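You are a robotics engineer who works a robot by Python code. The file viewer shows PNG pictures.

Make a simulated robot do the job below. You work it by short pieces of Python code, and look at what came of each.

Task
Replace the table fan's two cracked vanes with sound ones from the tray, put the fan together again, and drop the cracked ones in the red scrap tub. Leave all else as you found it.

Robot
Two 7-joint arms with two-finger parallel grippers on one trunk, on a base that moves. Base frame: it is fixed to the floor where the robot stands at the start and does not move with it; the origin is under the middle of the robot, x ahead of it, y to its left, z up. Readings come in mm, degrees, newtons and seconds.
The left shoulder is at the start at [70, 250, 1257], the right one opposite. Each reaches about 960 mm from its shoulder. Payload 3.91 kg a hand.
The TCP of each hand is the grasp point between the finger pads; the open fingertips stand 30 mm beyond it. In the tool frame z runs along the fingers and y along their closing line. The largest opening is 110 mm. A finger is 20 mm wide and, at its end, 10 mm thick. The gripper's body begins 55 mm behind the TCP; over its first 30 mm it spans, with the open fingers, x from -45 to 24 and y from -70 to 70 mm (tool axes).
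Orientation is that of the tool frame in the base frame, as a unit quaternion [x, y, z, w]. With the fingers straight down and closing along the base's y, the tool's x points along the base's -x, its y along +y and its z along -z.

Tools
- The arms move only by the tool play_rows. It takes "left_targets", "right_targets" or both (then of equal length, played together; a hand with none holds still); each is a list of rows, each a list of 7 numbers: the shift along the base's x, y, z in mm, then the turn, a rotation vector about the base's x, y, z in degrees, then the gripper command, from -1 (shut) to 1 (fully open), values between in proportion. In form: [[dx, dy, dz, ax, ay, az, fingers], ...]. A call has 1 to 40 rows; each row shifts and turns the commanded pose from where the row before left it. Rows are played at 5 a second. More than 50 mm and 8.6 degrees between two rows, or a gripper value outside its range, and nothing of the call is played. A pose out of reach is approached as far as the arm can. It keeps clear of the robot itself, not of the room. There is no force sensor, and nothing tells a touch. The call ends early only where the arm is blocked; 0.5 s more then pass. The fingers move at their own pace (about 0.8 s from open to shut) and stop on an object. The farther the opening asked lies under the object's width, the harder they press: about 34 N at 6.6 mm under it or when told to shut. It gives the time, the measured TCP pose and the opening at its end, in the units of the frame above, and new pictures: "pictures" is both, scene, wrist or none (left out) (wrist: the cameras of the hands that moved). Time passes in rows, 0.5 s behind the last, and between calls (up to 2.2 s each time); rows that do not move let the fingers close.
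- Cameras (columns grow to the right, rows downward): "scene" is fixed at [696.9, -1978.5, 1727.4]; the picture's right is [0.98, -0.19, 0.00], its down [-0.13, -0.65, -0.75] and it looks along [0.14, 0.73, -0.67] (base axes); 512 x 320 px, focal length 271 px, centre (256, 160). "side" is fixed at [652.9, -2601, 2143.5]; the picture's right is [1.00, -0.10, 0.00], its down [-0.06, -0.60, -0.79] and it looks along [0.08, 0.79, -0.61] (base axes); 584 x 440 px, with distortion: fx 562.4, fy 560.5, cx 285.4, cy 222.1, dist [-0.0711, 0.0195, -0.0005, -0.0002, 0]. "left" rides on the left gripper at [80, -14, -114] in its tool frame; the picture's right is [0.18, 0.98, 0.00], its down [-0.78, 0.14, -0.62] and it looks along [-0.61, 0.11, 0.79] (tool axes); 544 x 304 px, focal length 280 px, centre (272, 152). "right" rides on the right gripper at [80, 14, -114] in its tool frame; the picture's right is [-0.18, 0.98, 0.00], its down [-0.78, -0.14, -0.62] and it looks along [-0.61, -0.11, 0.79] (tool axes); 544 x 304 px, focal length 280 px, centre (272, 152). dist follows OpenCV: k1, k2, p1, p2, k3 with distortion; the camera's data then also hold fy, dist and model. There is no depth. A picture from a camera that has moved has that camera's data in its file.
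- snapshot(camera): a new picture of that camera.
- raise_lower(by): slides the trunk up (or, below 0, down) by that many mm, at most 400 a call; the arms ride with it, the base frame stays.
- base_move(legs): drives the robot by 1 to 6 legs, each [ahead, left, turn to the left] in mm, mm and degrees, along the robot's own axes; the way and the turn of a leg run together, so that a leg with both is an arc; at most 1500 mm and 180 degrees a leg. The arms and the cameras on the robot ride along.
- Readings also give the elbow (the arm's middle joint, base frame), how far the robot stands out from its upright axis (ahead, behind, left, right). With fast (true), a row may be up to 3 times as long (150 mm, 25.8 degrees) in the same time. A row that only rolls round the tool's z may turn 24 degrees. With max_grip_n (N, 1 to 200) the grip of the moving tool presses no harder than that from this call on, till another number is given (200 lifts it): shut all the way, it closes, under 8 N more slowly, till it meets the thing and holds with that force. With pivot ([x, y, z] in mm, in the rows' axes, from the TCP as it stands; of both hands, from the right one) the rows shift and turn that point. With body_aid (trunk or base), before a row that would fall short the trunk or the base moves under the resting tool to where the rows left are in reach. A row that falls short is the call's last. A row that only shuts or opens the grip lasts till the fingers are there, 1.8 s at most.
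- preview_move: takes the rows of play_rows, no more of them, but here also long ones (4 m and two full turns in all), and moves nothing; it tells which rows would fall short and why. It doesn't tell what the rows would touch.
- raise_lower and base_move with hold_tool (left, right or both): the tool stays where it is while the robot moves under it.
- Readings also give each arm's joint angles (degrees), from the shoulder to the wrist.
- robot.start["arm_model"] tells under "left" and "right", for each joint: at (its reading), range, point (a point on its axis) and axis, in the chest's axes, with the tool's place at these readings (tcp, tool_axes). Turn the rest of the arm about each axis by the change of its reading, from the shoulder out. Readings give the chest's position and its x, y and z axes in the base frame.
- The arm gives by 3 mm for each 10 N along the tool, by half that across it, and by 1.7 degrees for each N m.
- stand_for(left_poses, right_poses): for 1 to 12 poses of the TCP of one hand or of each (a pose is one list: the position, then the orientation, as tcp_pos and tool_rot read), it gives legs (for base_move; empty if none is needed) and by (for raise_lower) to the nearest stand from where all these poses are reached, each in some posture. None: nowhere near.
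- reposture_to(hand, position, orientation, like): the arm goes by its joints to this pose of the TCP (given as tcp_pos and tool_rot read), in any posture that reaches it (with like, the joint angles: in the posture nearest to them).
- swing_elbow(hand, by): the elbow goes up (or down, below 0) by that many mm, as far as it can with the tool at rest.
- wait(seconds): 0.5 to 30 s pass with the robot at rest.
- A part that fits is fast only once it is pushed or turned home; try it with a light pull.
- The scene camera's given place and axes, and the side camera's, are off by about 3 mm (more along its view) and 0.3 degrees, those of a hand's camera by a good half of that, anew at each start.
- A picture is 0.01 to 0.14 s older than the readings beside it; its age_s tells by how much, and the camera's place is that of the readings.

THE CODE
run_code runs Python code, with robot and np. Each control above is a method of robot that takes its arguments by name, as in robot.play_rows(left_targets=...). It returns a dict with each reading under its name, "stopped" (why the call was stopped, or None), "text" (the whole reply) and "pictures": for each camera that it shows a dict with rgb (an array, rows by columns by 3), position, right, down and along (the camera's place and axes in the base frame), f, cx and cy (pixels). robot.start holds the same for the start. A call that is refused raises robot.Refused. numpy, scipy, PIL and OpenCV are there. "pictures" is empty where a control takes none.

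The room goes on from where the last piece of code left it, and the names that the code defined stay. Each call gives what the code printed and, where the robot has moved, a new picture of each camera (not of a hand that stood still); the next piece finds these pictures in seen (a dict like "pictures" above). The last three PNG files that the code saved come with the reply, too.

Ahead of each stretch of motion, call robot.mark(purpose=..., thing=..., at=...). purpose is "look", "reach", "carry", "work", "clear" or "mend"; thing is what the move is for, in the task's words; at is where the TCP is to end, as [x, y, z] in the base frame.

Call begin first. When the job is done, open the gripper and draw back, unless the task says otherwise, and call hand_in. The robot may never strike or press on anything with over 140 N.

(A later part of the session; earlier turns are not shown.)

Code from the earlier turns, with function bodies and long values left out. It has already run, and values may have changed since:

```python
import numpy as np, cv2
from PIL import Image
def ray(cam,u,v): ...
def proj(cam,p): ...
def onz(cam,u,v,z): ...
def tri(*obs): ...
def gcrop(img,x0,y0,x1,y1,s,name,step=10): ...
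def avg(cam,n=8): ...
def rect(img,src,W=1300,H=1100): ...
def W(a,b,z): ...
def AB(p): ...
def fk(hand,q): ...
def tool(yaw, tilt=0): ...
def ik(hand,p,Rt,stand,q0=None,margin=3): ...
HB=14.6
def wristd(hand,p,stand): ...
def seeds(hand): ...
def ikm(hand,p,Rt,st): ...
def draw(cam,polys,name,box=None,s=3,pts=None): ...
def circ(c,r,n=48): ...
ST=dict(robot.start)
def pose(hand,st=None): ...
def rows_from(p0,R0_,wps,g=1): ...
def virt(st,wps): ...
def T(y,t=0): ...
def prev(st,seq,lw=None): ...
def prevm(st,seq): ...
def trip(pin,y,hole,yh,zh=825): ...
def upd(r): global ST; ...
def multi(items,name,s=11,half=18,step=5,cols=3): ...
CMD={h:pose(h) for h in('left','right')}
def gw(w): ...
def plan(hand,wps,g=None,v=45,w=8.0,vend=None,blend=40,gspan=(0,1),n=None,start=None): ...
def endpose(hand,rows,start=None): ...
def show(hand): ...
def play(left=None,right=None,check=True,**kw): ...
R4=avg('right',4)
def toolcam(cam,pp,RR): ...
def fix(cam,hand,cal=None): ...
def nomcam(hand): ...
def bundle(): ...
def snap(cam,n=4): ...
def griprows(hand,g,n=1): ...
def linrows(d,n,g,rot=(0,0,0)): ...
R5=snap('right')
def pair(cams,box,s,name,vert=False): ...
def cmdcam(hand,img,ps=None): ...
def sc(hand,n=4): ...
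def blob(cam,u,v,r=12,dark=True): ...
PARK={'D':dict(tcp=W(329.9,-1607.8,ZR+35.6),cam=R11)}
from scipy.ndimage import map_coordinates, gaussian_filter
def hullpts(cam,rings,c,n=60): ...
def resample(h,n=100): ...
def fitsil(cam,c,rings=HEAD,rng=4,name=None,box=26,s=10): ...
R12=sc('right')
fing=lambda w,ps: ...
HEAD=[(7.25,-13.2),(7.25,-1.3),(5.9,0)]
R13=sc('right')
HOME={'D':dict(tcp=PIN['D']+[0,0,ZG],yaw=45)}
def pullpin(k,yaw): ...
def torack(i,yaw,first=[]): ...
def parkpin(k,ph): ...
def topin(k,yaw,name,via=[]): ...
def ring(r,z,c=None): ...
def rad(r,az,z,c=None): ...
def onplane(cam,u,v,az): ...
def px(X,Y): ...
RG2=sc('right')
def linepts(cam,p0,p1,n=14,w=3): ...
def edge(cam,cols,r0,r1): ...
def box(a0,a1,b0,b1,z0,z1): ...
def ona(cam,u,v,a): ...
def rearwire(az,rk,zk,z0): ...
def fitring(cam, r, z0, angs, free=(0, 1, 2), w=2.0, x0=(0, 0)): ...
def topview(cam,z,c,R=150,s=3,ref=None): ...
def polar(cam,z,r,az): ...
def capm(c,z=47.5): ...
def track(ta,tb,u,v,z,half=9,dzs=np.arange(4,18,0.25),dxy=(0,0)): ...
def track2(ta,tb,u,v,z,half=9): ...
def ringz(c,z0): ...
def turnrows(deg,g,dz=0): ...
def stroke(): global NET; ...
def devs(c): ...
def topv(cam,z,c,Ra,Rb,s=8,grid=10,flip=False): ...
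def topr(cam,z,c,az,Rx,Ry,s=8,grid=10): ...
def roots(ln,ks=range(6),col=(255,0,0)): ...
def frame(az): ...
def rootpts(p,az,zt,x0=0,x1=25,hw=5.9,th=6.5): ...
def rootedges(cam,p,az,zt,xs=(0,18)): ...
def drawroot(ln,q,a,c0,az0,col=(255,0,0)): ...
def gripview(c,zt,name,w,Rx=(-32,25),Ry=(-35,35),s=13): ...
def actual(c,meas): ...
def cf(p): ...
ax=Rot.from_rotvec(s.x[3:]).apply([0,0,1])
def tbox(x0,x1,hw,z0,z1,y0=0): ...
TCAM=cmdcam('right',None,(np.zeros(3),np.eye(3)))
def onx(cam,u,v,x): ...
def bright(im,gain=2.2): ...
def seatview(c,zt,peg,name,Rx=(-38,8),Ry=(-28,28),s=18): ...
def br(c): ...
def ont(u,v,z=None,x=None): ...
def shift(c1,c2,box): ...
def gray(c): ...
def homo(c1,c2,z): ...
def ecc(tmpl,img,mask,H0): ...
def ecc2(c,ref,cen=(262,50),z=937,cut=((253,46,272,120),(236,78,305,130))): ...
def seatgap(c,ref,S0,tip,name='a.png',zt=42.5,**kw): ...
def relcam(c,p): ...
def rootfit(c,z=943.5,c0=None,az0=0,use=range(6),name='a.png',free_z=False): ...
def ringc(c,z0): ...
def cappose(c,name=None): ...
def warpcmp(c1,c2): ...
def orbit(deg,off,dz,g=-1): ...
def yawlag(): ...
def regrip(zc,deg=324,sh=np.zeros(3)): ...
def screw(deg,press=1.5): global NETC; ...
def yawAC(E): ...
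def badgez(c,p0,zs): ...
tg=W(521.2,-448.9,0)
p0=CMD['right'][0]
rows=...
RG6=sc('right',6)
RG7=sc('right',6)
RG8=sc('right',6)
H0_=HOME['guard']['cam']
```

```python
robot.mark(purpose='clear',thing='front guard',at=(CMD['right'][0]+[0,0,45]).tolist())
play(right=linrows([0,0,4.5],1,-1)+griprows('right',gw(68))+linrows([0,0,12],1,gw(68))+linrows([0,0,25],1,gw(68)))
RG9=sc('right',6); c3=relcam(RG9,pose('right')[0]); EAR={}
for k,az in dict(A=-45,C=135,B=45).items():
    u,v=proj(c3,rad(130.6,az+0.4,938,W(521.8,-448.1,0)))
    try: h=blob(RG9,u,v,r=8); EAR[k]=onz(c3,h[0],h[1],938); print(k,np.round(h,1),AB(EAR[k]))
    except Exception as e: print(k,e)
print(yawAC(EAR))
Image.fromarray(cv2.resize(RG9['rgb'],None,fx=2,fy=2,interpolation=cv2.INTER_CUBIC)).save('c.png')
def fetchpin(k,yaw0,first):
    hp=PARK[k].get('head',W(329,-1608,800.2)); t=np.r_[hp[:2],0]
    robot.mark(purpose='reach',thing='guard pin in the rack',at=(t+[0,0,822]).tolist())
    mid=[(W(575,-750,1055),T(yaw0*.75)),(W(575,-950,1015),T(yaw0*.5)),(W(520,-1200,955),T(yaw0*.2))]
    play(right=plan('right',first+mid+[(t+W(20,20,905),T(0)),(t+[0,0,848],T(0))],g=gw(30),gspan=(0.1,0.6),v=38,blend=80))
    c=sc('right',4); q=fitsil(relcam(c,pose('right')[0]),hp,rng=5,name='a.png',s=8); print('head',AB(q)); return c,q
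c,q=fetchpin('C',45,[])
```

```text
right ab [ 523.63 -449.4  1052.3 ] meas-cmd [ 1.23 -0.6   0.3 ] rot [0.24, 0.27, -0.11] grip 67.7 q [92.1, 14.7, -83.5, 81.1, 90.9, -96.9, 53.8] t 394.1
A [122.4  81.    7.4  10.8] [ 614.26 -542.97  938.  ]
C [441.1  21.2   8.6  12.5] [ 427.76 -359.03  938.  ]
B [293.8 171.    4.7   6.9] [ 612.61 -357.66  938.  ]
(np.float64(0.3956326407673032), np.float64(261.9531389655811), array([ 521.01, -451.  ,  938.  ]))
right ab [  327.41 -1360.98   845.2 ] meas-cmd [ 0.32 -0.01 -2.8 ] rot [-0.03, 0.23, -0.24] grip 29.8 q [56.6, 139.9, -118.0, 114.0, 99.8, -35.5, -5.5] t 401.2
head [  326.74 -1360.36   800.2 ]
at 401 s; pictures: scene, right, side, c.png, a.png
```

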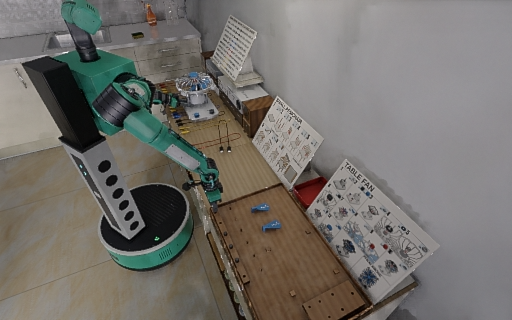

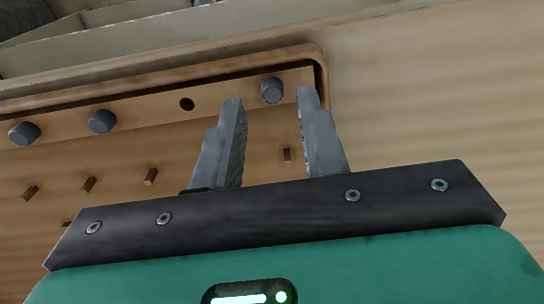

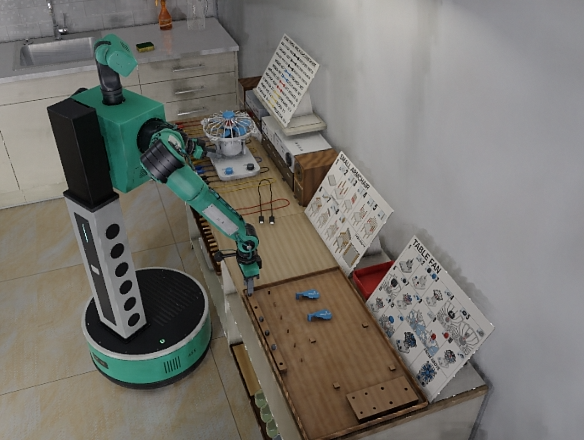

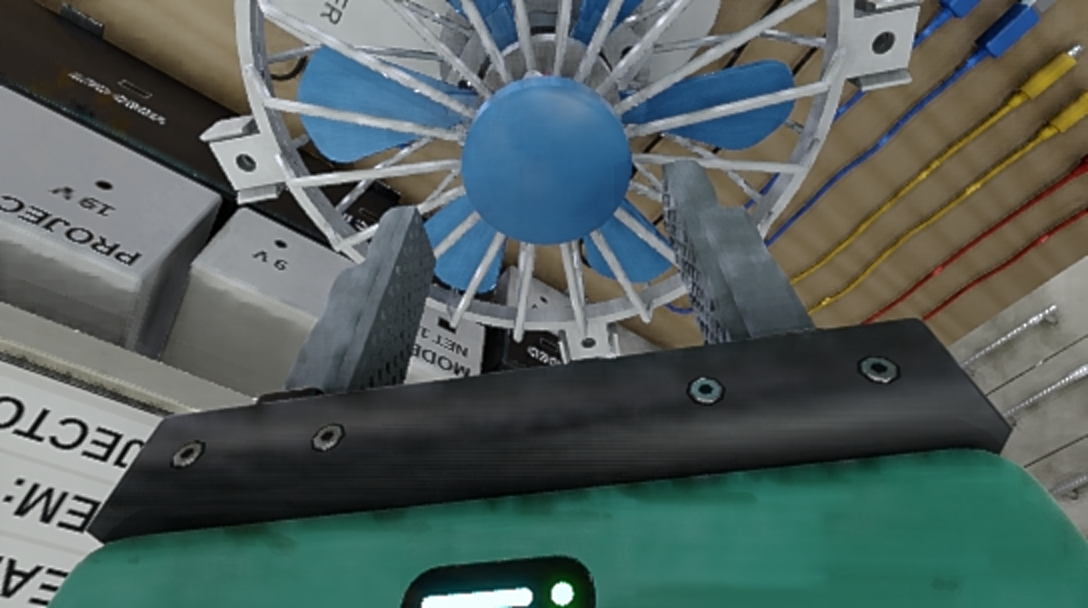

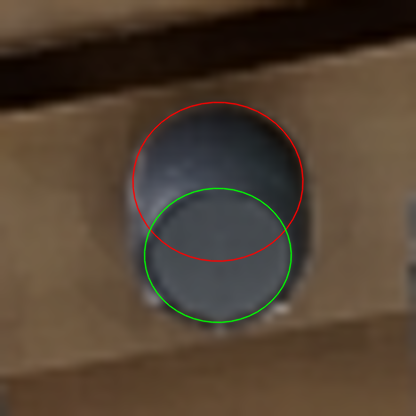

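```python
def grabpin(q,zt=821.3):
    p=pose('right')[0]; d=np.r_[(q-p)[:2],zt-p[2]]+W(0.3,0,0); p0=CMD['right'][0]
    play(right=plan('right',[(p0+d+[0,0,11],T(0)),(p0+d,T(0))],v=12,blend=4)+griprows('right',-1))
    assert 11.5<ST['right_grip_width']<16, ST['right_grip_width']
    cg=sc('right',4); zg=pose('right')[0][2]
    robot.mark(purpose='carry',thing='guard pin to the fan',at=(CMD['right'][0]+[0,0,40]).tolist())
    play(right=linrows([0,0,14],3,-1)+linrows([0,0,26],1,-1))
    return cg,zg,sc('right',6)
cg,zg,ch=grabpin(q)
pair([br(cg),br(ch),br(HOME['C']['cam'])],(248,75,294,135),9,'a.png',)
print(HEAD)
Image.fromarray(cv2.resize(np.vstack([np.hstack([HOME['A']['cam']['rgb'],HOME['B']['cam']['rgb']]),np.hstack([HOME['C']['cam']['rgb'],ch['rgb']])]),None,fx=1.4,fy=1.4,interpolation=cv2.INTER_CUBIC)).save('b.png')
```

```text
right ab [  327.98 -1359.58   823.9 ] meas-cmd [ 1.26  0.78 -0.2 ] rot [-0.03, 0.23, -0.24] grip 13.2 q [54.2, 135.7, -121.0, 112.7, 100.5, -29.7, -4.6] t 402.8
right ab [  326.84 -1360.     864.4 ] meas-cmd [0.12 0.35 0.3 ] rot [-0.03, 0.23, -0.12] grip 13.2 q [52.0, 140.7, -115.6, 115.3, 103.9, -34.1, -7.8] t 404.1
[(7.25, -13.2), (7.25, -1.3), (5.9, 0)]
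at 404 s; pictures: scene, right, side, a.png, b.png
```

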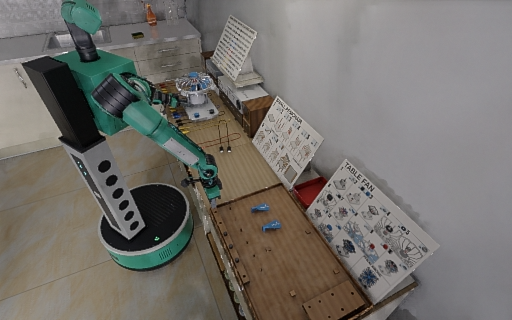

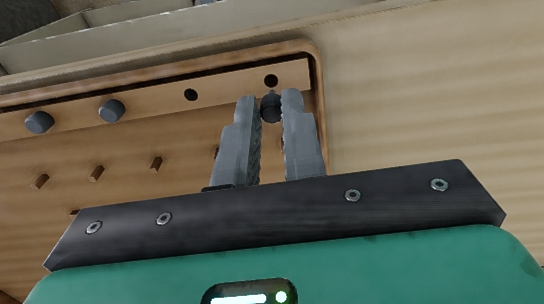

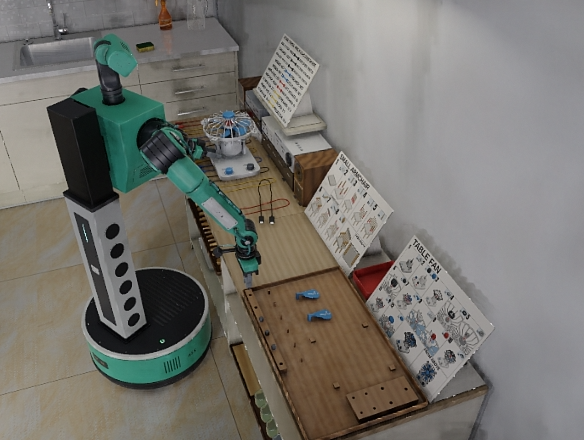

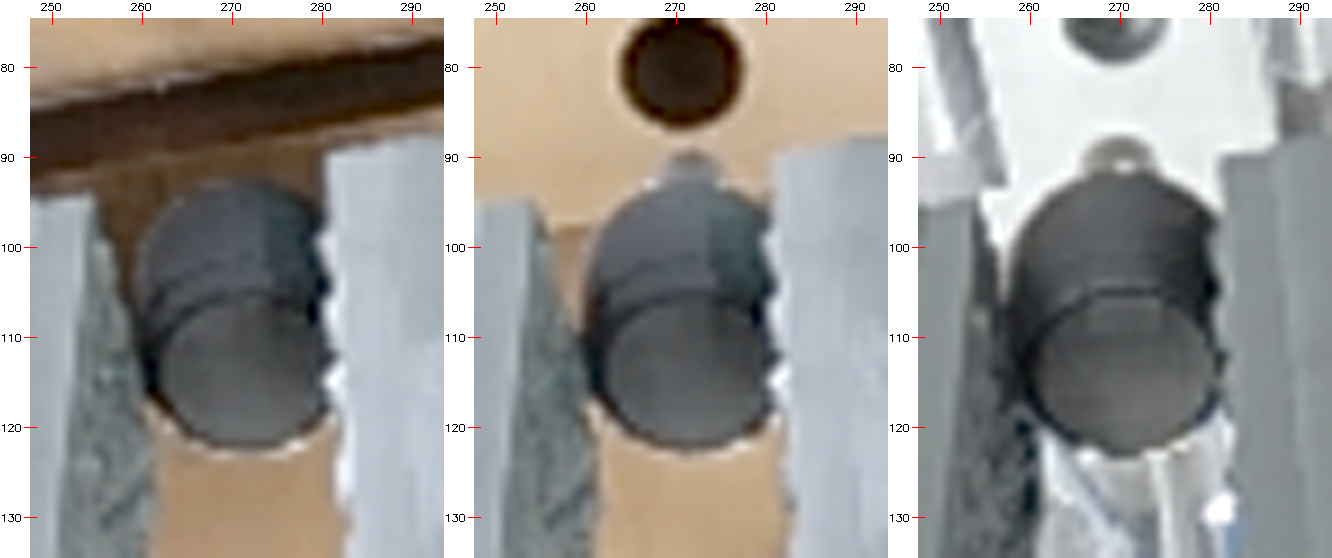

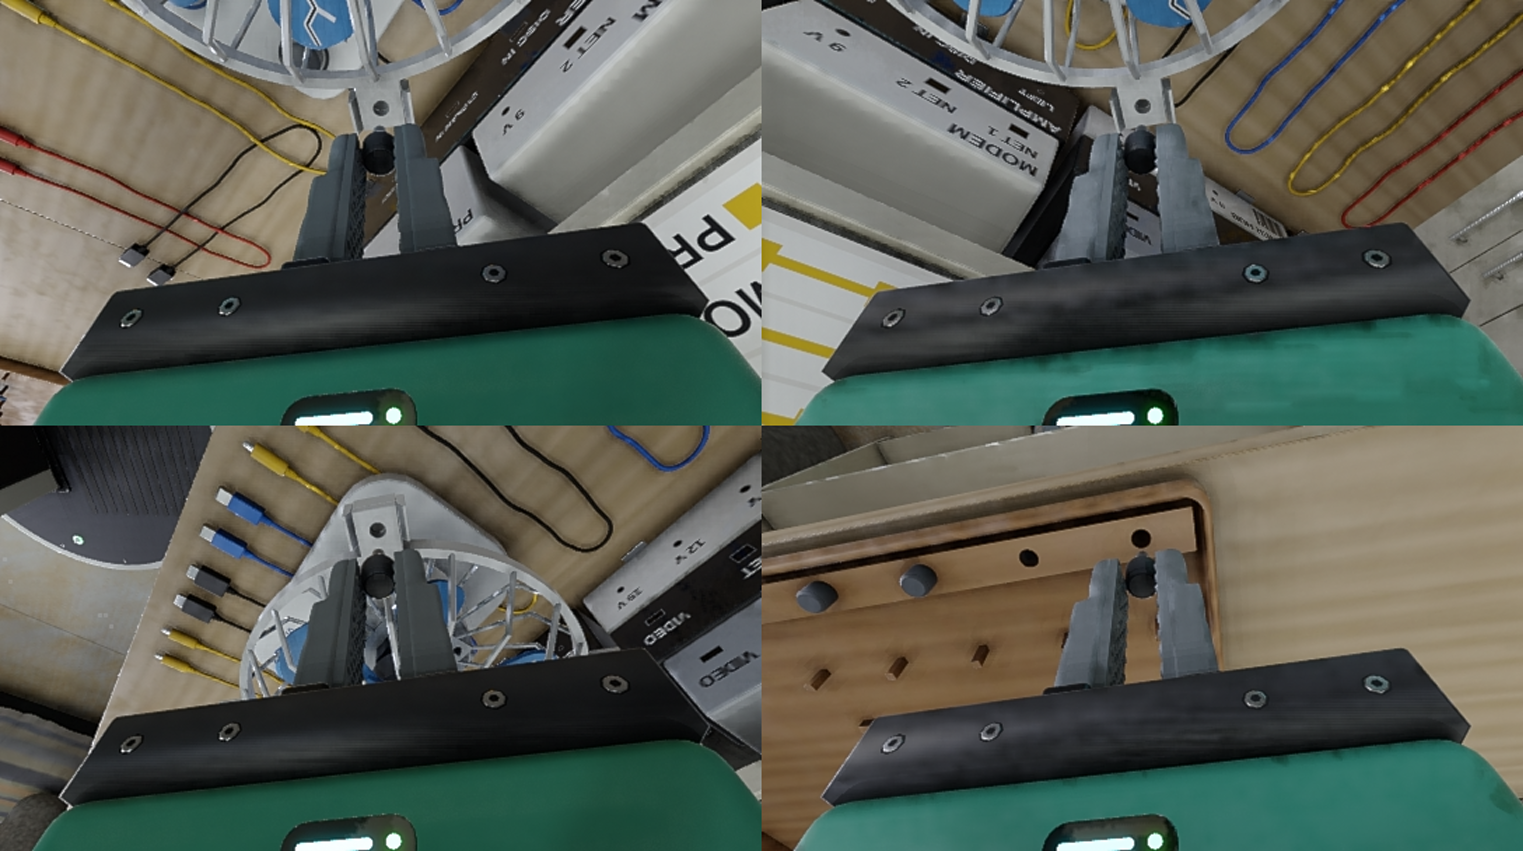

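```python
def prof(c,u0,v0,v1):
    g=c['rgb'].astype(float).mean(2); v=np.arange(v0,v1,0.25)
    return v,np.mean([map_coordinates(g,[v,np.full_like(v,u0+du)],order=3) for du in(-1.5,0,1.5)],0)
import matplotlib; matplotlib.use('Agg'); import matplotlib.pyplot as plt
fig,ax=plt.subplots(figsize=(13,6))
for nm,c,u in (('now',ch,271.6),('cg',cg,271.6),('C',HOME['C']['cam'],270),('A',HOME['A']['cam'],270),('B',HOME['B']['cam'],270.5)):
    v,g=prof(c,u,82,130); ax.plot(v,g,label=nm)
ax.legend(); ax.grid(); ax.set_xticks(range(82,131,2)); fig.savefig('a.png',dpi=90); plt.close()
for z in (20,22,24,26,28):
    f=lambda r,dz,s: proj(TCAM,[s*r,0,z+dz])[1]
    print(z,'tip',round(f(2.5,26.2,1),1),'head low edge',round(f(7.25,13.2,1),1),'top face',round(f(5.9,0,1),1),round(f(5.9,0,-1),1),'far',round(f(7.25,1.3,-1),1))
```

```text
Traceback (most recent call last):
  File "code163", line 4, in <module>
    import matplotlib; matplotlib.use('Agg'); import matplotlib.pyplot as plt
    ^^^^^^^^^^^^^^^^^
ModuleNotFoundError: No module named 'matplotlib'
at 404 s; pictures: none, as the robot has not moved
```

```python
for nm,c,u in (('now',ch,271.6),('C',HOME['C']['cam'],270),('A',HOME['A']['cam'],270),('B',HOME['B']['cam'],270.5)):
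    g=c['rgb'].astype(float).mean(2); print(nm,dict(zip(range(85,129),np.round(g[85:129,int(round(u))-1:int(round(u))+2].mean(1)).astype(int).tolist())))
for z in (20,22,24,26,28):
    f=lambda r,dz,s: proj(TCAM,[s*r,0,z+dz])[1]
    print(z,'tip',round(f(2.5,26.2,1),1),'head low edge',round(f(7.25,13.2,1),1),'top face',round(f(5.9,0,1),1),round(f(5.9,0,-1),1),'far',round(f(7.25,1.3,-1),1))
pair([br(ch),br(HOME['A']['cam']),br(HOME['B']['cam']),br(HOME['C']['cam'])],(255,82,287,130),10,'a.png',)
```

```text
now {85: 5, 86: 11, 87: 60, 88: 102, 89: 85, 90: 49, 91: 54, 92: 59, 93: 48, 94: 46, 95: 45, 96: 44, 97: 44, 98: 41, 99: 39, 100: 37, 101: 31, 102: 32, 103: 33, 104: 34, 105: 20, 106: 22, 107: 23, 108: 23, 109: 23, 110: 25, 111: 26, 112: 27, 113: 28, 114: 30, 115: 31, 116: 34, 117: 36, 118: 37, 119: 40, 120: 43, 121: 43, 122: 32, 123: 72, 124: 95, 125: 90, 126: 87, 127: 86, 128: 85}
C {85: 158, 86: 164, 87: 169, 88: 79, 89: 52, 90: 61, 91: 96, 92: 45, 93: 34, 94: 36, 95: 36, 96: 35, 97: 34, 98: 34, 99: 34, 100: 35, 101: 31, 102: 32, 103: 33, 104: 38, 105: 18, 106: 35, 107: 31, 108: 30, 109: 30, 110: 26, 111: 27, 112: 30, 113: 32, 114: 34, 115: 37, 116: 39, 117: 39, 118: 40, 119: 42, 120: 38, 121: 39, 122: 34, 123: 33, 124: 100, 125: 96, 126: 88, 127: 90, 128: 86}
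A {85: 160, 86: 160, 87: 161, 88: 162, 89: 145, 90: 80, 91: 66, 92: 70, 93: 116, 94: 48, 95: 33, 96: 36, 97: 35, 98: 33, 99: 33, 100: 32, 101: 32, 102: 31, 103: 27, 104: 30, 105: 33, 106: 38, 107: 16, 108: 21, 109: 20, 110: 20, 111: 21, 112: 16, 113: 15, 114: 16, 115: 15, 116: 14, 117: 13, 118: 14, 119: 13, 120: 15, 121: 15, 122: 15, 123: 11, 124: 32, 125: 102, 126: 57, 127: 45, 128: 43}
B {85: 154, 86: 153, 87: 155, 88: 158, 89: 112, 90: 70, 91: 68, 92: 67, 93: 54, 94: 56, 95: 55, 96: 58, 97: 55, 98: 56, 99: 55, 100: 58, 101: 60, 102: 57, 103: 61, 104: 63, 105: 59, 106: 25, 107: 21, 108: 21, 109: 19, 110: 16, 111: 13, 112: 12, 113: 12, 114: 11, 115: 10, 116: 10, 117: 11, 118: 11, 119: 11, 120: 10, 121: 10, 122: 9, 123: 6, 124: 16, 125: 38, 126: 35, 127: 33, 128: 32}
20 tip 91.2 head low edge 93.8 top face 107.2 125.4 far 126.1
22 tip 89.8 head low edge 92.3 top face 105.4 123.5 far 124.2
24 tip 88.4 head low edge 90.7 top face 103.6 121.6 far 122.4
26 tip 87.0 head low edge 89.2 top face 101.9 119.8 far 120.5
28 tip 85.7 head low edge 87.8 top face 100.2 118.0 far 118.8
at 404 s; pictures: a.png
```

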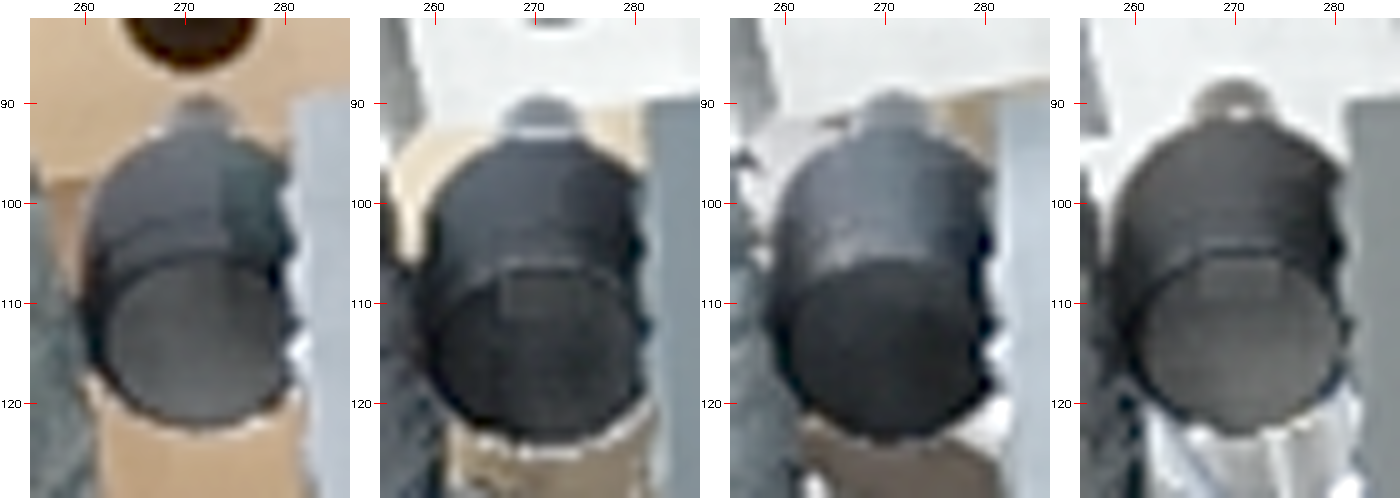

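```python
ZE=939.8
PINPOS=dict(A=W(614.0,-541.5,0),B=W(612.5,-357.0,0),C=W(428.0,-358.3,0),D=W(429.3,-542.6,0)); PYAW=dict(A=-45,B=45,C=-45,D=45)
def inhand(c,z):
    q=fitsil(dict(TCAM,rgb=c['rgb']),np.array([0,0,float(z)]),[(7.25,13.2),(7.25,1.3),(5.9,0)],rng=2.5)
    return q
def pintofan(k,off,via=[]):
    yaw=PYAW[k]; t=PINPOS[k]-T(yaw)@np.r_[off[:2],0]; zt=ZE+off[2]+26.2
    robot.mark(purpose='carry',thing='guard pin to its ear on the guard',at=(t+[0,0,zt-13]).tolist())
    mid=[(CMD['right'][0]+W(20,20,50),T(0)),(W(520,-1220,965),T(yaw*.2)),(W(575,-950,1030),T(yaw*.5)),(W(575,-750,1075),T(yaw*.75))]
    play(right=plan('right',mid+via+[(t+[0,0,zt+50],T(yaw)),(t+[0,0,zt+9],T(yaw))],v=38,blend=60))
    return holeerr(off)
def holeerr(off,name='a.png'):
    c=sc('right',6); zh=pose('right')[0][2]-ZE
    gcrop(bright(c['rgb']),245,60,297,128,11,name,5); print('ear at tool z',zh,'tip over ear',zh-off[2]-26.2)
    return c
OFF=np.array([-1.3,0.6,26.0]); print(inhand(ch,26))
c=pintofan('C',OFF,via=[(W(470,-470,1085),T(-45))]); RQ0=c
```

```text
[-1.5 -1.5 26. ]
right ab [ 427.49 -355.12  999.7 ] meas-cmd [ 0.83  2.68 -1.3 ] rot [0.05, -0.25, -0.09] grip 13.2 q [87.6, -1.2, -84.8, 72.6, 85.8, -94.3, 150.7] t 412.2
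ear at tool z 59.90000000000009 tip over ear 7.700000000000092
at 412 s; pictures: scene, right, side, a.png
```

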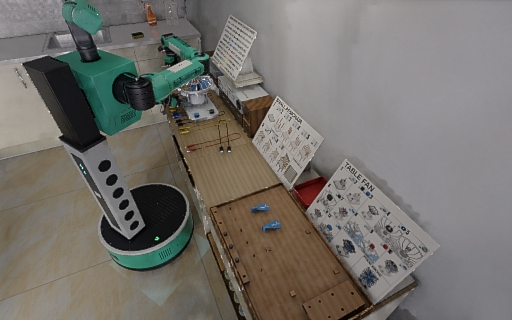

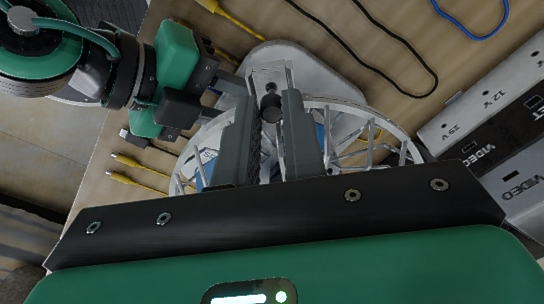

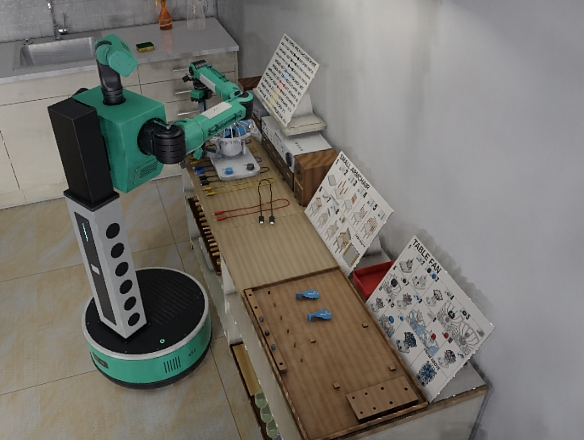

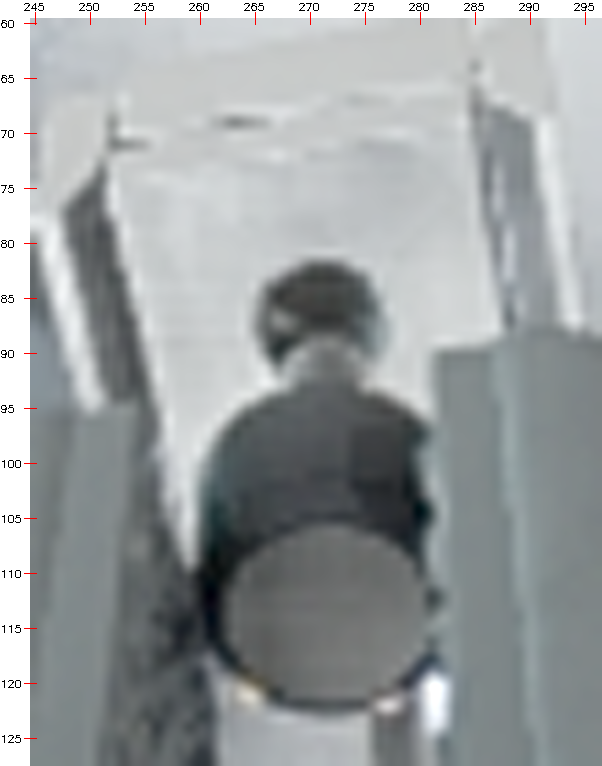

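```python
def holefit(c,zh,x0=(0,0),name='a.png',off=None):
    g=gaussian_filter(c['rgb'].astype(float).mean(2),0.5); angs=np.radians(np.linspace(-105,105,40))
    def P(x,y,r): return np.stack([x+r*np.cos(angs),y+r*np.sin(angs),np.full_like(angs,zh)],1)
    def sco(x,y,r):
        a=map_coordinates(g,proj(TCAM,P(x,y,r+0.5))[:,::-1].T,order=1); b=map_coordinates(g,proj(TCAM,P(x,y,r-0.5))[:,::-1].T,order=1); return np.mean(np.sign(a-b)*np.sqrt(np.abs(a-b)))
    b=max((sco(x,y,4.1),x,y) for x in x0[0]+np.arange(-5,5,0.4) for y in x0[1]+np.arange(-5,5,0.4))
    b=max((sco(x,y,r),x,y,r) for x in b[1]+np.arange(-.6,.61,0.1) for y in b[2]+np.arange(-.6,.61,0.1) for r in (3.9,4.1,4.3))
    cc=dict(TCAM,rgb=bright(c['rgb'])); polys=[circ(np.array([b[1],b[2],zh]),b[3])]
    if off is not None: polys+=[circ(np.array([off[0],off[1],off[2]]),5.9),circ(np.array([off[0],off[1],off[2]+26.2]),2.5)]
    draw(cc,polys,name,(245,60,297,128),11); return np.array(b[1:])
h=holefit(RQ0,59.9,off=OFF); print(h,h[:2]-OFF[:2])
h0=holefit(HOME['C']['cam'],1013-ZE,name='b.png',off=np.array([1,-0.47,21.7])); print(h0)
```

```text
[-1.2 -0.3  3.9] [ 0.1 -0.9]
[ 2.2 -0.8  4.1]
at 412 s; pictures: a.png, b.png
```

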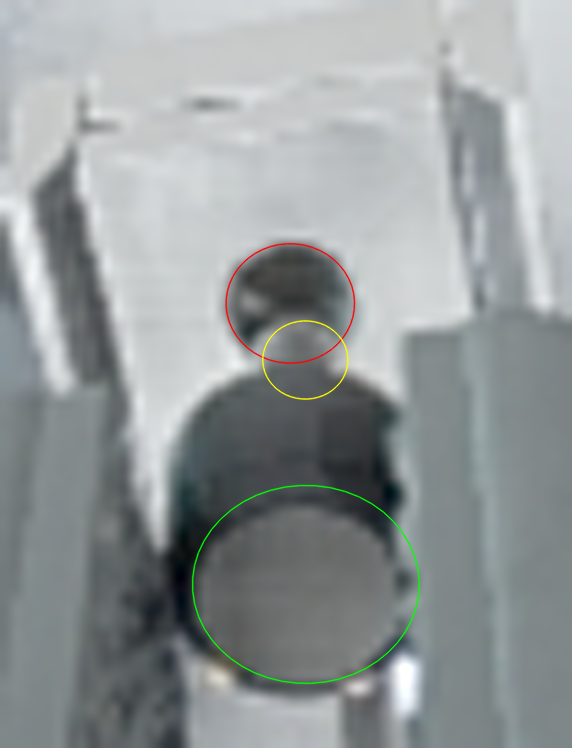

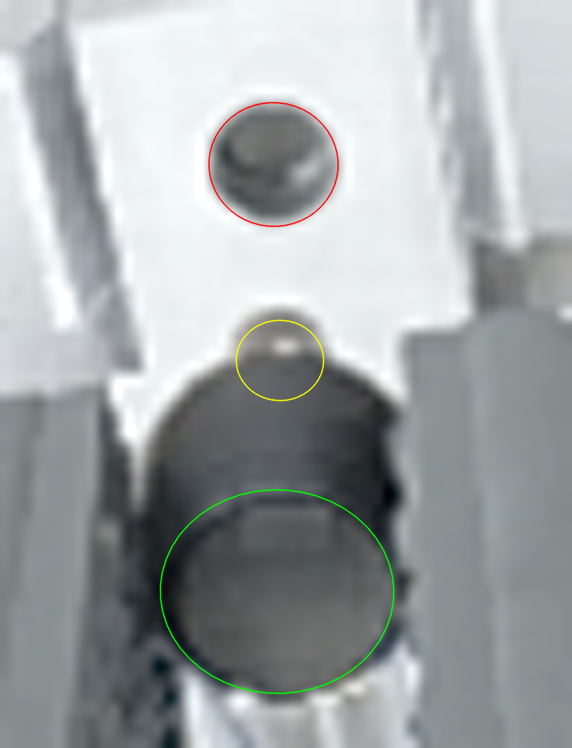

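```python
def pushpin(e,off):
    Rm=CMD['right'][1]; zs=ZE+off[2]+13.2; dz=pose('right')[0][2]-(zs+13)
    play(right=linrows(Rm@np.r_[e,dz-2.5],1,-1)+linrows([0,0,-7.5],3,-1))
    dv=pose('right')[0][2]-(zs+8); c1=sc('right',4); print('left above expected',dv)
    return c1,dv,zs
c1,dv,zs=pushpin([0.1,-0.7],OFF)
if dv<2.2:
    robot.mark(purpose='work',thing='guard pin (press it home)',at=np.r_[CMD['right'][0][:2],zs].tolist())
    play(right=linrows([0,0,-8],3,-1)); c2=sc('right',4)
    play(right=linrows([0,0,-7],3,-1)); c3_=sc('right',4)
    pair([br(c1),br(c2),br(c3_)],(245,65,297,130),8,'a.png')
else: pair([br(RQ0),br(c1)],(245,65,297,130),9,'a.png')
```

```text
right ab [ 427.53 -355.34  988.7 ] meas-cmd [1.44 2.89 0.4 ] rot [0.16, -0.28, 0.02] grip 13.2 q [86.7, -1.2, -85.3, 72.8, 84.9, -93.5, 150.8] t 413.4
left above expected 1.7000000000000455
right ab [ 426.46 -355.89  983.8 ] meas-cmd [0.37 2.34 3.5 ] rot [0.46, -0.48, 0.02] grip 13.2 q [86.3, -1.2, -85.5, 72.8, 84.4, -93.1, 150.8] t 414.2
right ab [ 426.51 -355.7   979.4 ] meas-cmd [0.42 2.53 6.1 ] rot [0.46, -0.48, 0.02] grip 13.2 q [85.9, -1.3, -85.6, 72.7, 84.1, -92.9, 150.7] t 414.9
at 415 s; pictures: scene, right, side, a.png
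```

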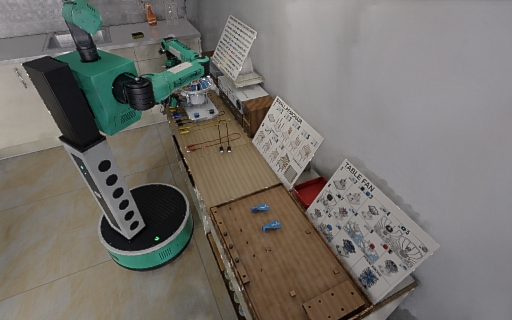

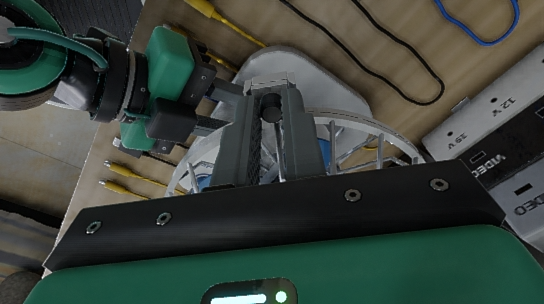

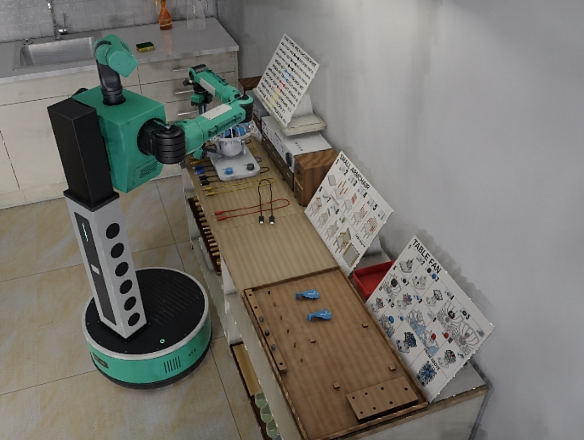

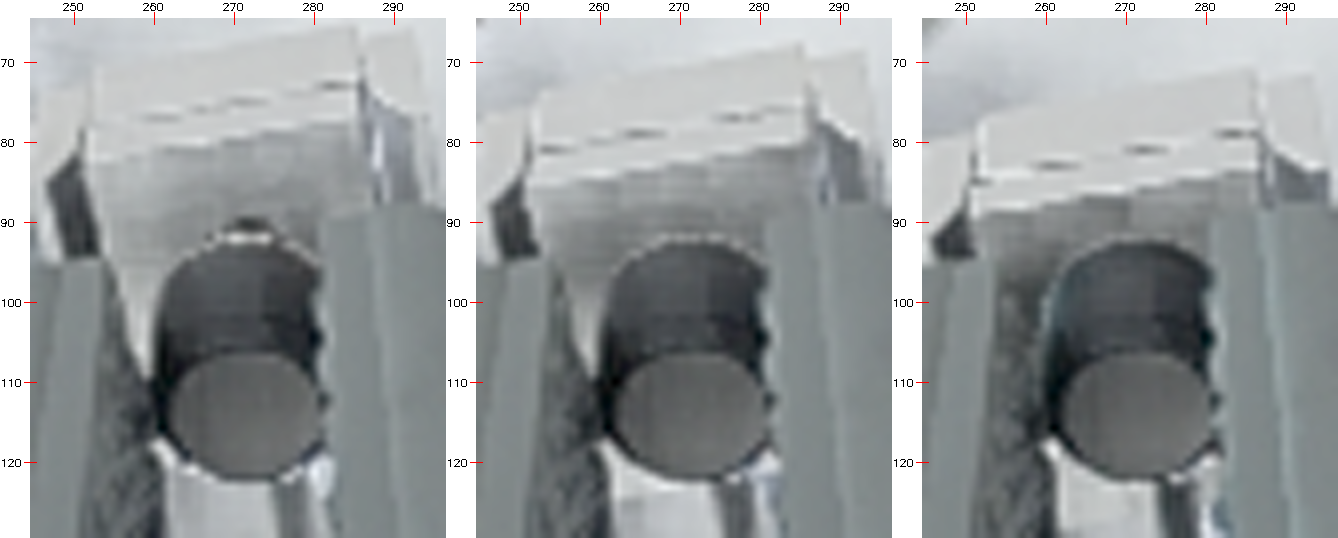

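```python
play(right=linrows([0,0,-3],2,-1)); c4=sc('right',4); zseat=pose('right')[0][2]
robot.mark(purpose='work',thing='guard pin (light pull to check it)',at=np.r_[CMD['right'][0][:2],zseat].tolist())
play(right=linrows([0,0,zseat+3.0-CMD['right'][0][2]],4,-1)); c5=sc('right',4)
EB=(252,72,287,91)
print(shift(c3_,c4,EB),shift(c4,c5,EB),shift(c3_,c4,(260,98,280,124)),shift(c4,c5,(260,98,280,124)))
pair([br(c3_),br(c4),br(c5)],(245,65,297,130),8,'a.png')
```

```text
right ab [ 426.2  -355.31  979.1 ] meas-cmd [0.11 2.92 8.8 ] rot [0.57, -0.51, 0.02] grip 13.2 q [85.8, -1.2, -85.6, 72.8, 83.9, -92.7, 150.8] t 415.7
right ab [ 426.67 -354.7   978.1 ] meas-cmd [ 0.58  3.53 -4.  ] rot [0.27, -0.31, -0.09] grip 13.2 q [85.9, -1.2, -85.4, 72.9, 84.0, -93.0, 150.9] t 416.7
[0.42, 0.75, 0.95] [-0.16, 0.07, 0.98] [0.2, 0.32, 0.97] [0.08, 0.06, 0.96]
at 417 s; pictures: scene, side, a.png
```

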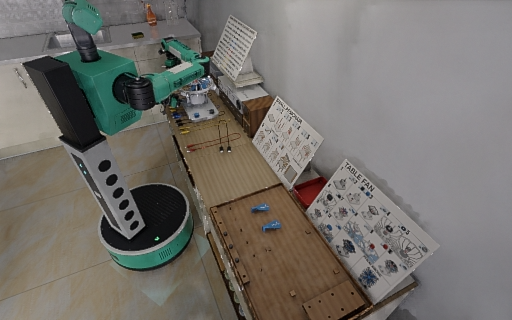

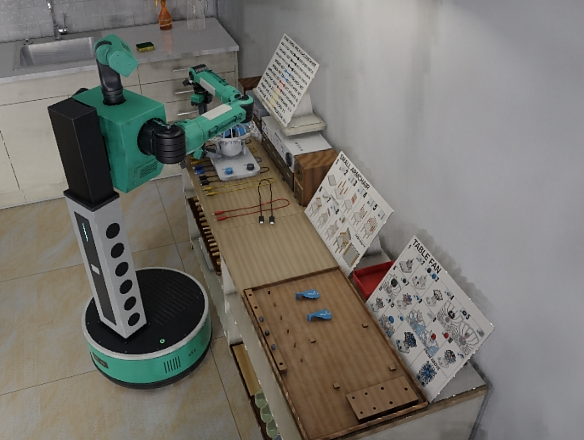

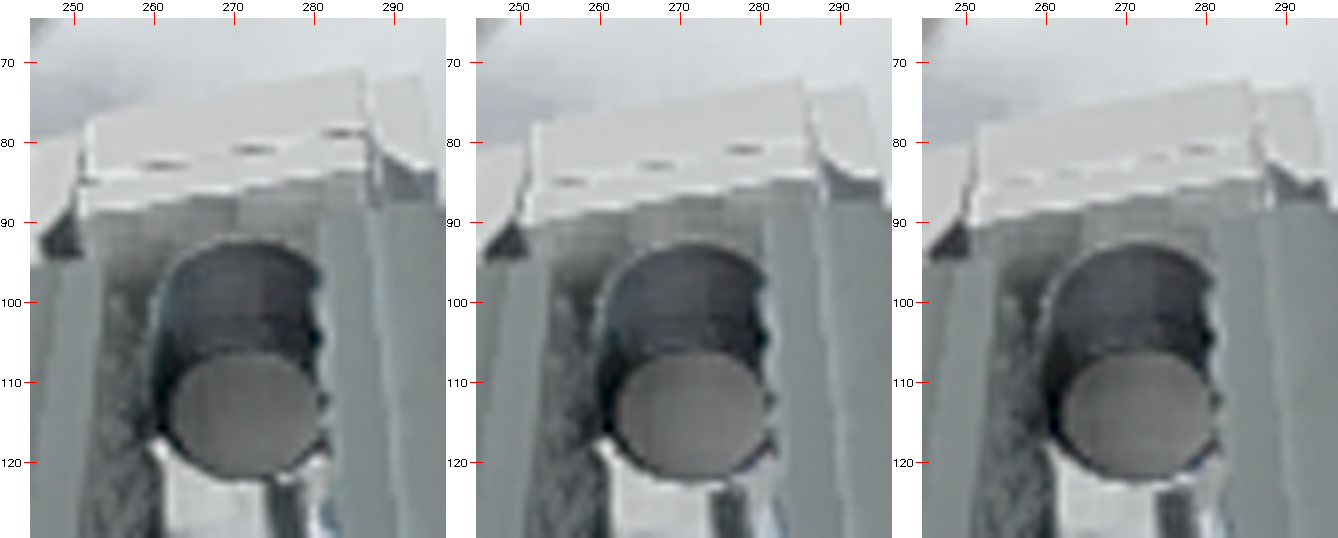

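```python
cams={k:v for k,v in globals().items() if isinstance(v,dict) and 'rgb' in v and 'pose' in v and k[0]=='R'}
for k,v in cams.items():
    p=AB(v['pose'][0]); 
    if p[1]>-700 and np.hypot(p[0]-520,p[1]+452)>90: print(k,p.round(1),round(np.degrees(np.arctan2(-v['pose'][1][1,0],-v['pose'][1][0,0]))-HB))
```

```text
R12 [ 610.3 -547.6  999. ] -45
R13 [ 610.  -544.1  972.7] -45
RQ0 [ 426.7 -357.8 1001. ] -45
at 417 s; pictures: none, as the robot has not moved
```

```python
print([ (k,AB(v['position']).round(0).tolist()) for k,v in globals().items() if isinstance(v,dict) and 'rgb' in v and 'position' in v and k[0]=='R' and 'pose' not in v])
pair([br(R12),br(R13),br(c5)],(245,60,297,130),8,'a.png')
```

```text
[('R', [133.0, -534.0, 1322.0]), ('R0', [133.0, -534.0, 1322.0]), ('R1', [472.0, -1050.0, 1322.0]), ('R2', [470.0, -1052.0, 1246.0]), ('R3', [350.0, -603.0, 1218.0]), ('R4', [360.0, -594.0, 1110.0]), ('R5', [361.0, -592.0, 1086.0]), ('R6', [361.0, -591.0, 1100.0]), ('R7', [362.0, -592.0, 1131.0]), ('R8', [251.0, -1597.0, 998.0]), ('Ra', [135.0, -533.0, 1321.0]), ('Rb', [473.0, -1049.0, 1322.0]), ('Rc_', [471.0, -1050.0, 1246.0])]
at 417 s; pictures: a.png
```

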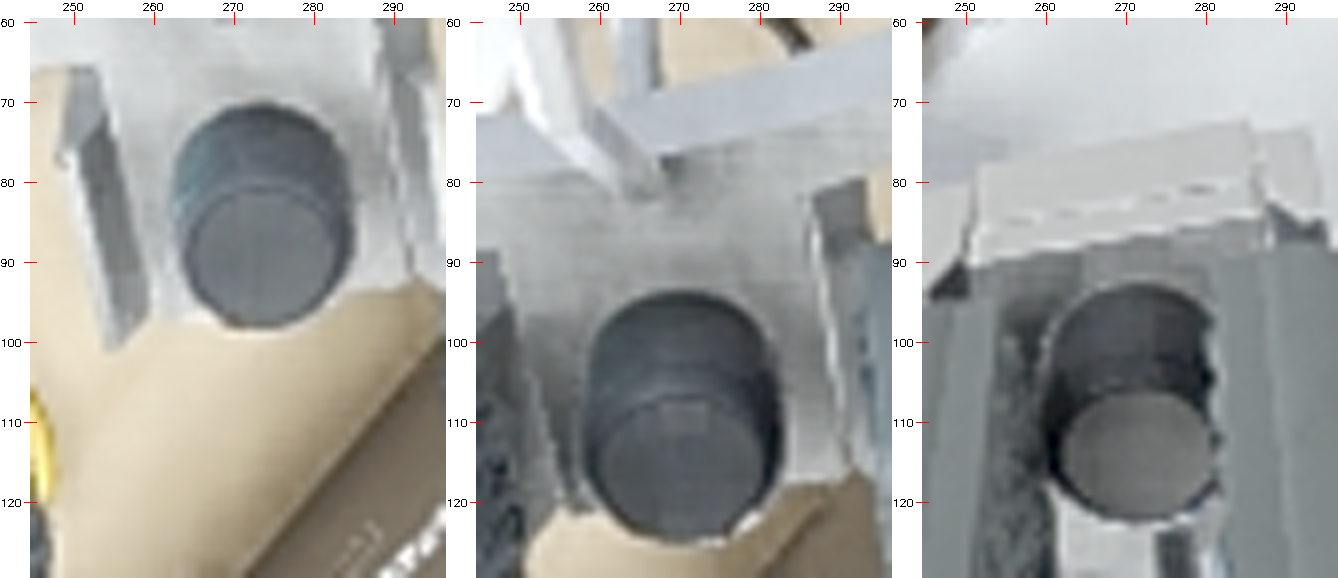

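```python
pair([br(R4),br(R5),br(c5)],(245,60,297,130),8,'a.png')
pair([br(R5),br(c5)],(255,72,287,100),18,'b.png')
```

```text
at 417 s; pictures: a.png, b.png
```

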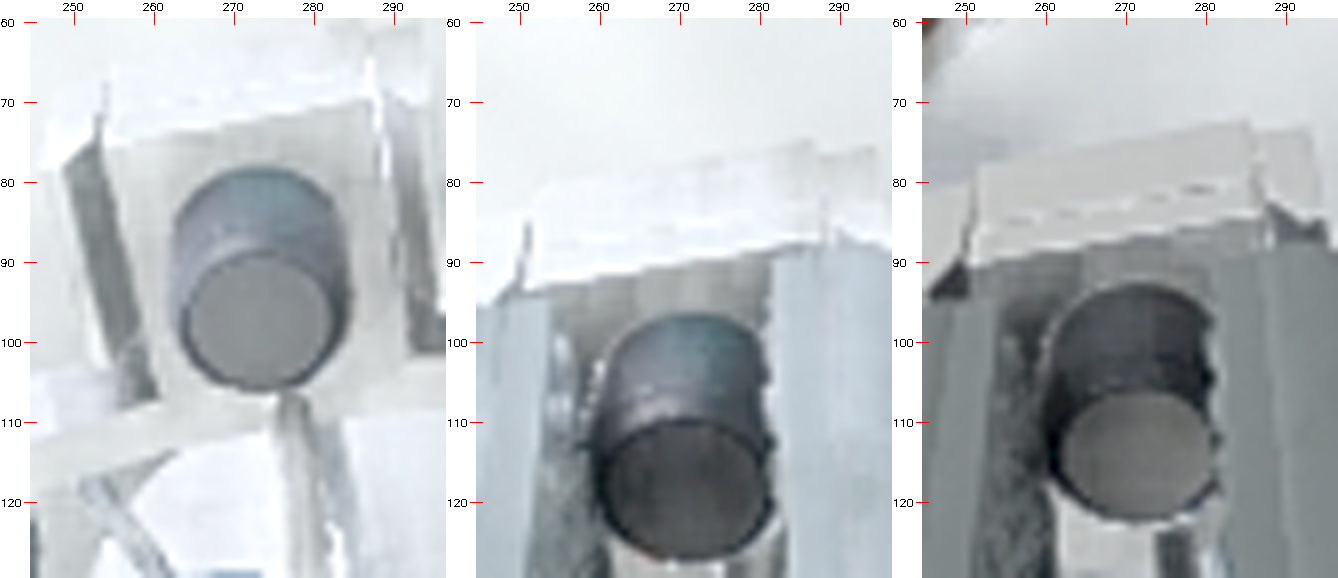

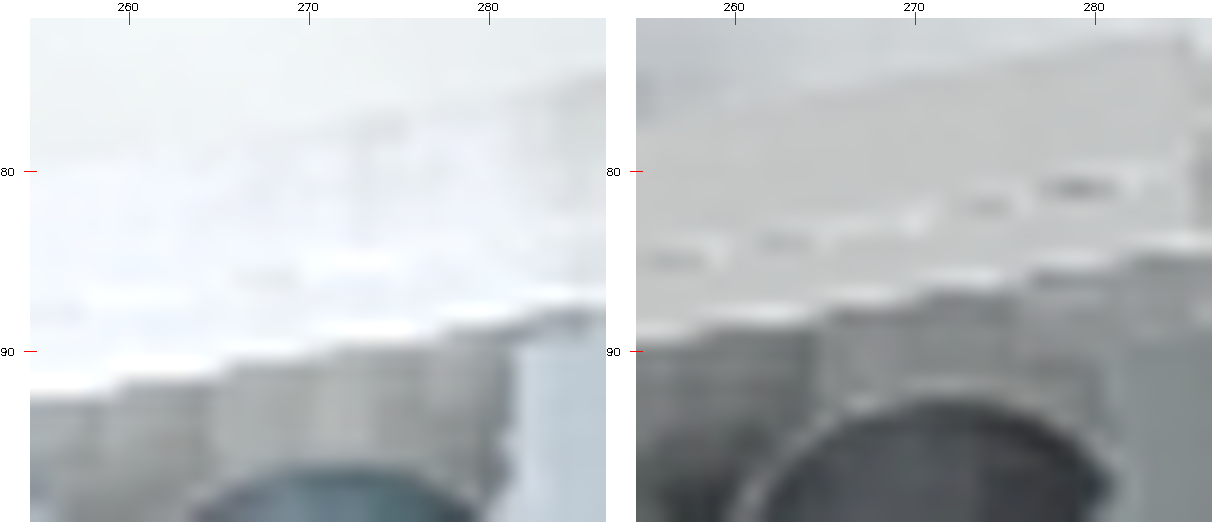

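```python
def letgo():
    robot.mark(purpose='clear',thing='guard pin',at=(CMD['right'][0]+[0,0,25]).tolist())
    dz=pose('right')[0][2]-CMD['right'][0][2]
    play(right=linrows([0,0,dz+0.5],1,-1)+griprows('right',gw(26))+linrows([0,0,8],1,gw(26))+linrows([0,0,14],1,gw(26)))
    return sc('right',4)
DONE={}; DONE['C']=letgo(); pair([br(R4),br(DONE['C'])],(245,55,297,120),9,'b.png')
p0=CMD['right'][0]
c,q=fetchpin('A',-45,[(p0+W(0,0,60),T(-45)),(W(470,-470,1080),T(-42))])
```

```text
right ab [ 426.16 -359.02  998.9 ] meas-cmd [ 0.07 -0.79 -1.7 ] rot [-0.16, 0.28, -0.09] grip 26.3 q [86.9, -0.9, -83.8, 73.3, 85.3, -94.9, 150.9] t 418.9
right ab [  329.38 -1545.84   845.1 ] meas-cmd [-0.58 -0.33 -2.9 ] rot [-0.29, 0.43, -0.24] grip 29.2 q [89.3, 143.0, -112.7, 78.0, 95.4, -67.7, -33.8] t 427.9
head [  328.68 -1544.87   800.2 ]
at 428 s; pictures: scene, right, side, b.png, a.png
```

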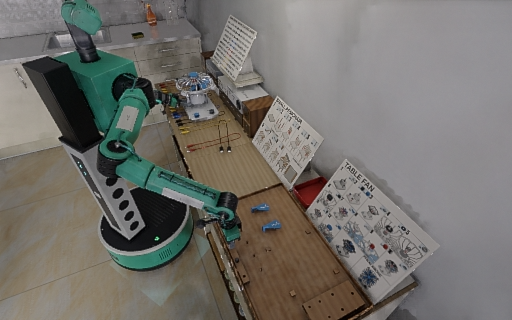

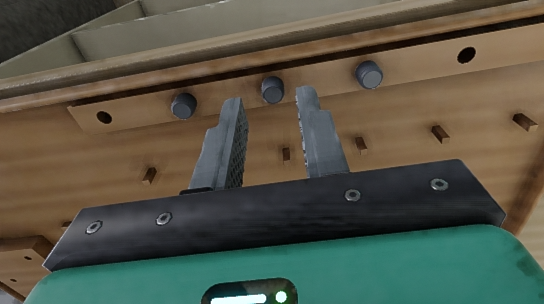

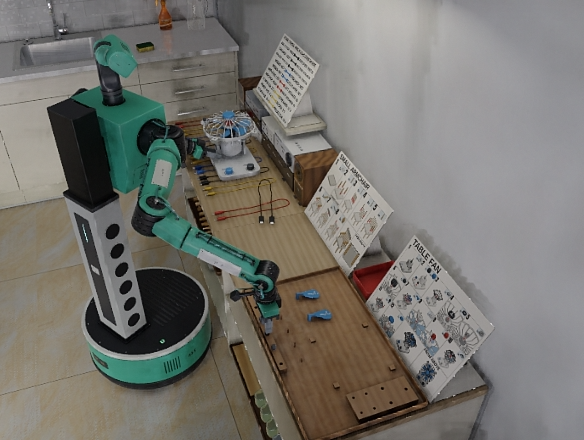

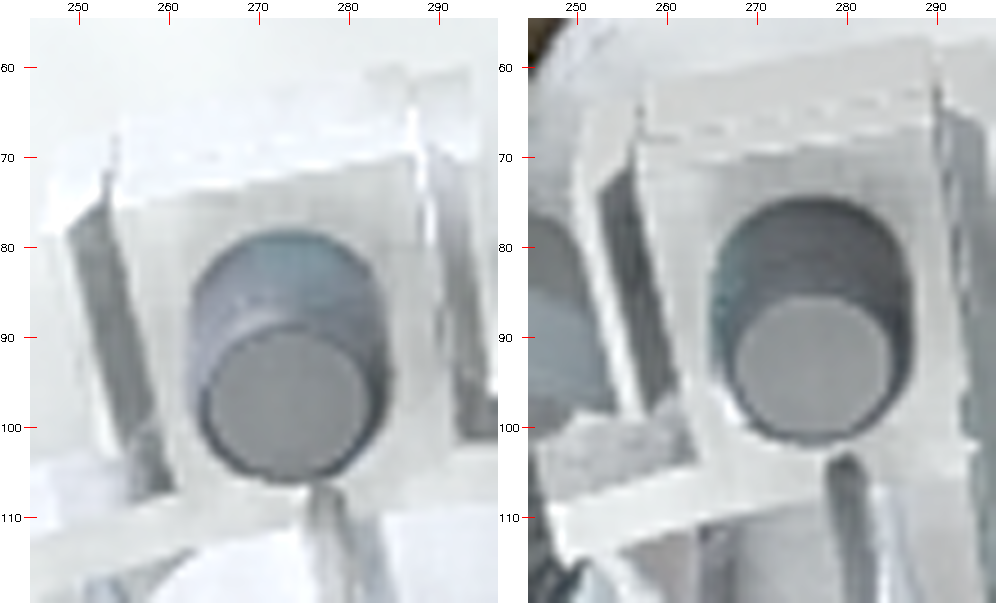

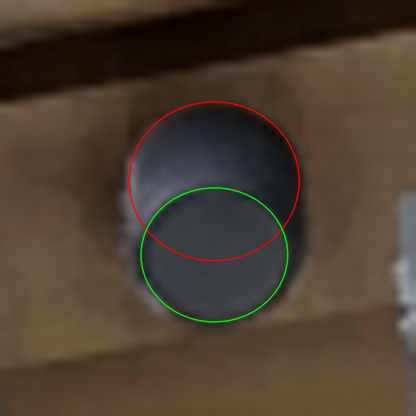

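```python
cg,zg,ch=grabpin(q+W(0.6,0,0),817.4)
def pinoff(c,name='a.png'):
    g=c['rgb'].astype(float).mean(2); print({v:int(round(g[v,269:273].mean())) for v in range(85,130)})
    gcrop(bright(c['rgb']),252,82,290,130,15,name,2)
pinoff(ch); print(zg)
```

```text
right ab [  331.7  -1546.03   819.  ] meas-cmd [ 1.55 -1.5  -1.3 ] rot [-0.34, -0.04, -0.24] grip 13.3 q [92.4, 142.5, -115.8, 76.7, 93.7, -65.6, -33.9] t 429.7
right ab [  330.13 -1546.14   858.4 ] meas-cmd [-0.03 -1.6  -1.9 ] rot [-0.23, -0.03, -0.24] grip 13.3 q [88.5, 143.6, -111.1, 78.9, 95.5, -68.5, -33.5] t 431.1
{85: 98, 86: 100, 87: 100, 88: 100, 89: 90, 90: 73, 91: 71, 92: 70, 93: 53, 94: 45, 95: 45, 96: 43, 97: 44, 98: 42, 99: 40, 100: 40, 101: 41, 102: 35, 103: 36, 104: 36, 105: 33, 106: 12, 107: 8, 108: 10, 109: 10, 110: 11, 111: 13, 112: 13, 113: 15, 114: 15, 115: 18, 116: 19, 117: 21, 118: 21, 119: 21, 120: 22, 121: 22, 122: 23, 123: 15, 124: 34, 125: 98, 126: 91, 127: 87, 128: 86, 129: 82}
819.0
at 431 s; pictures: scene, right, side, a.png
```

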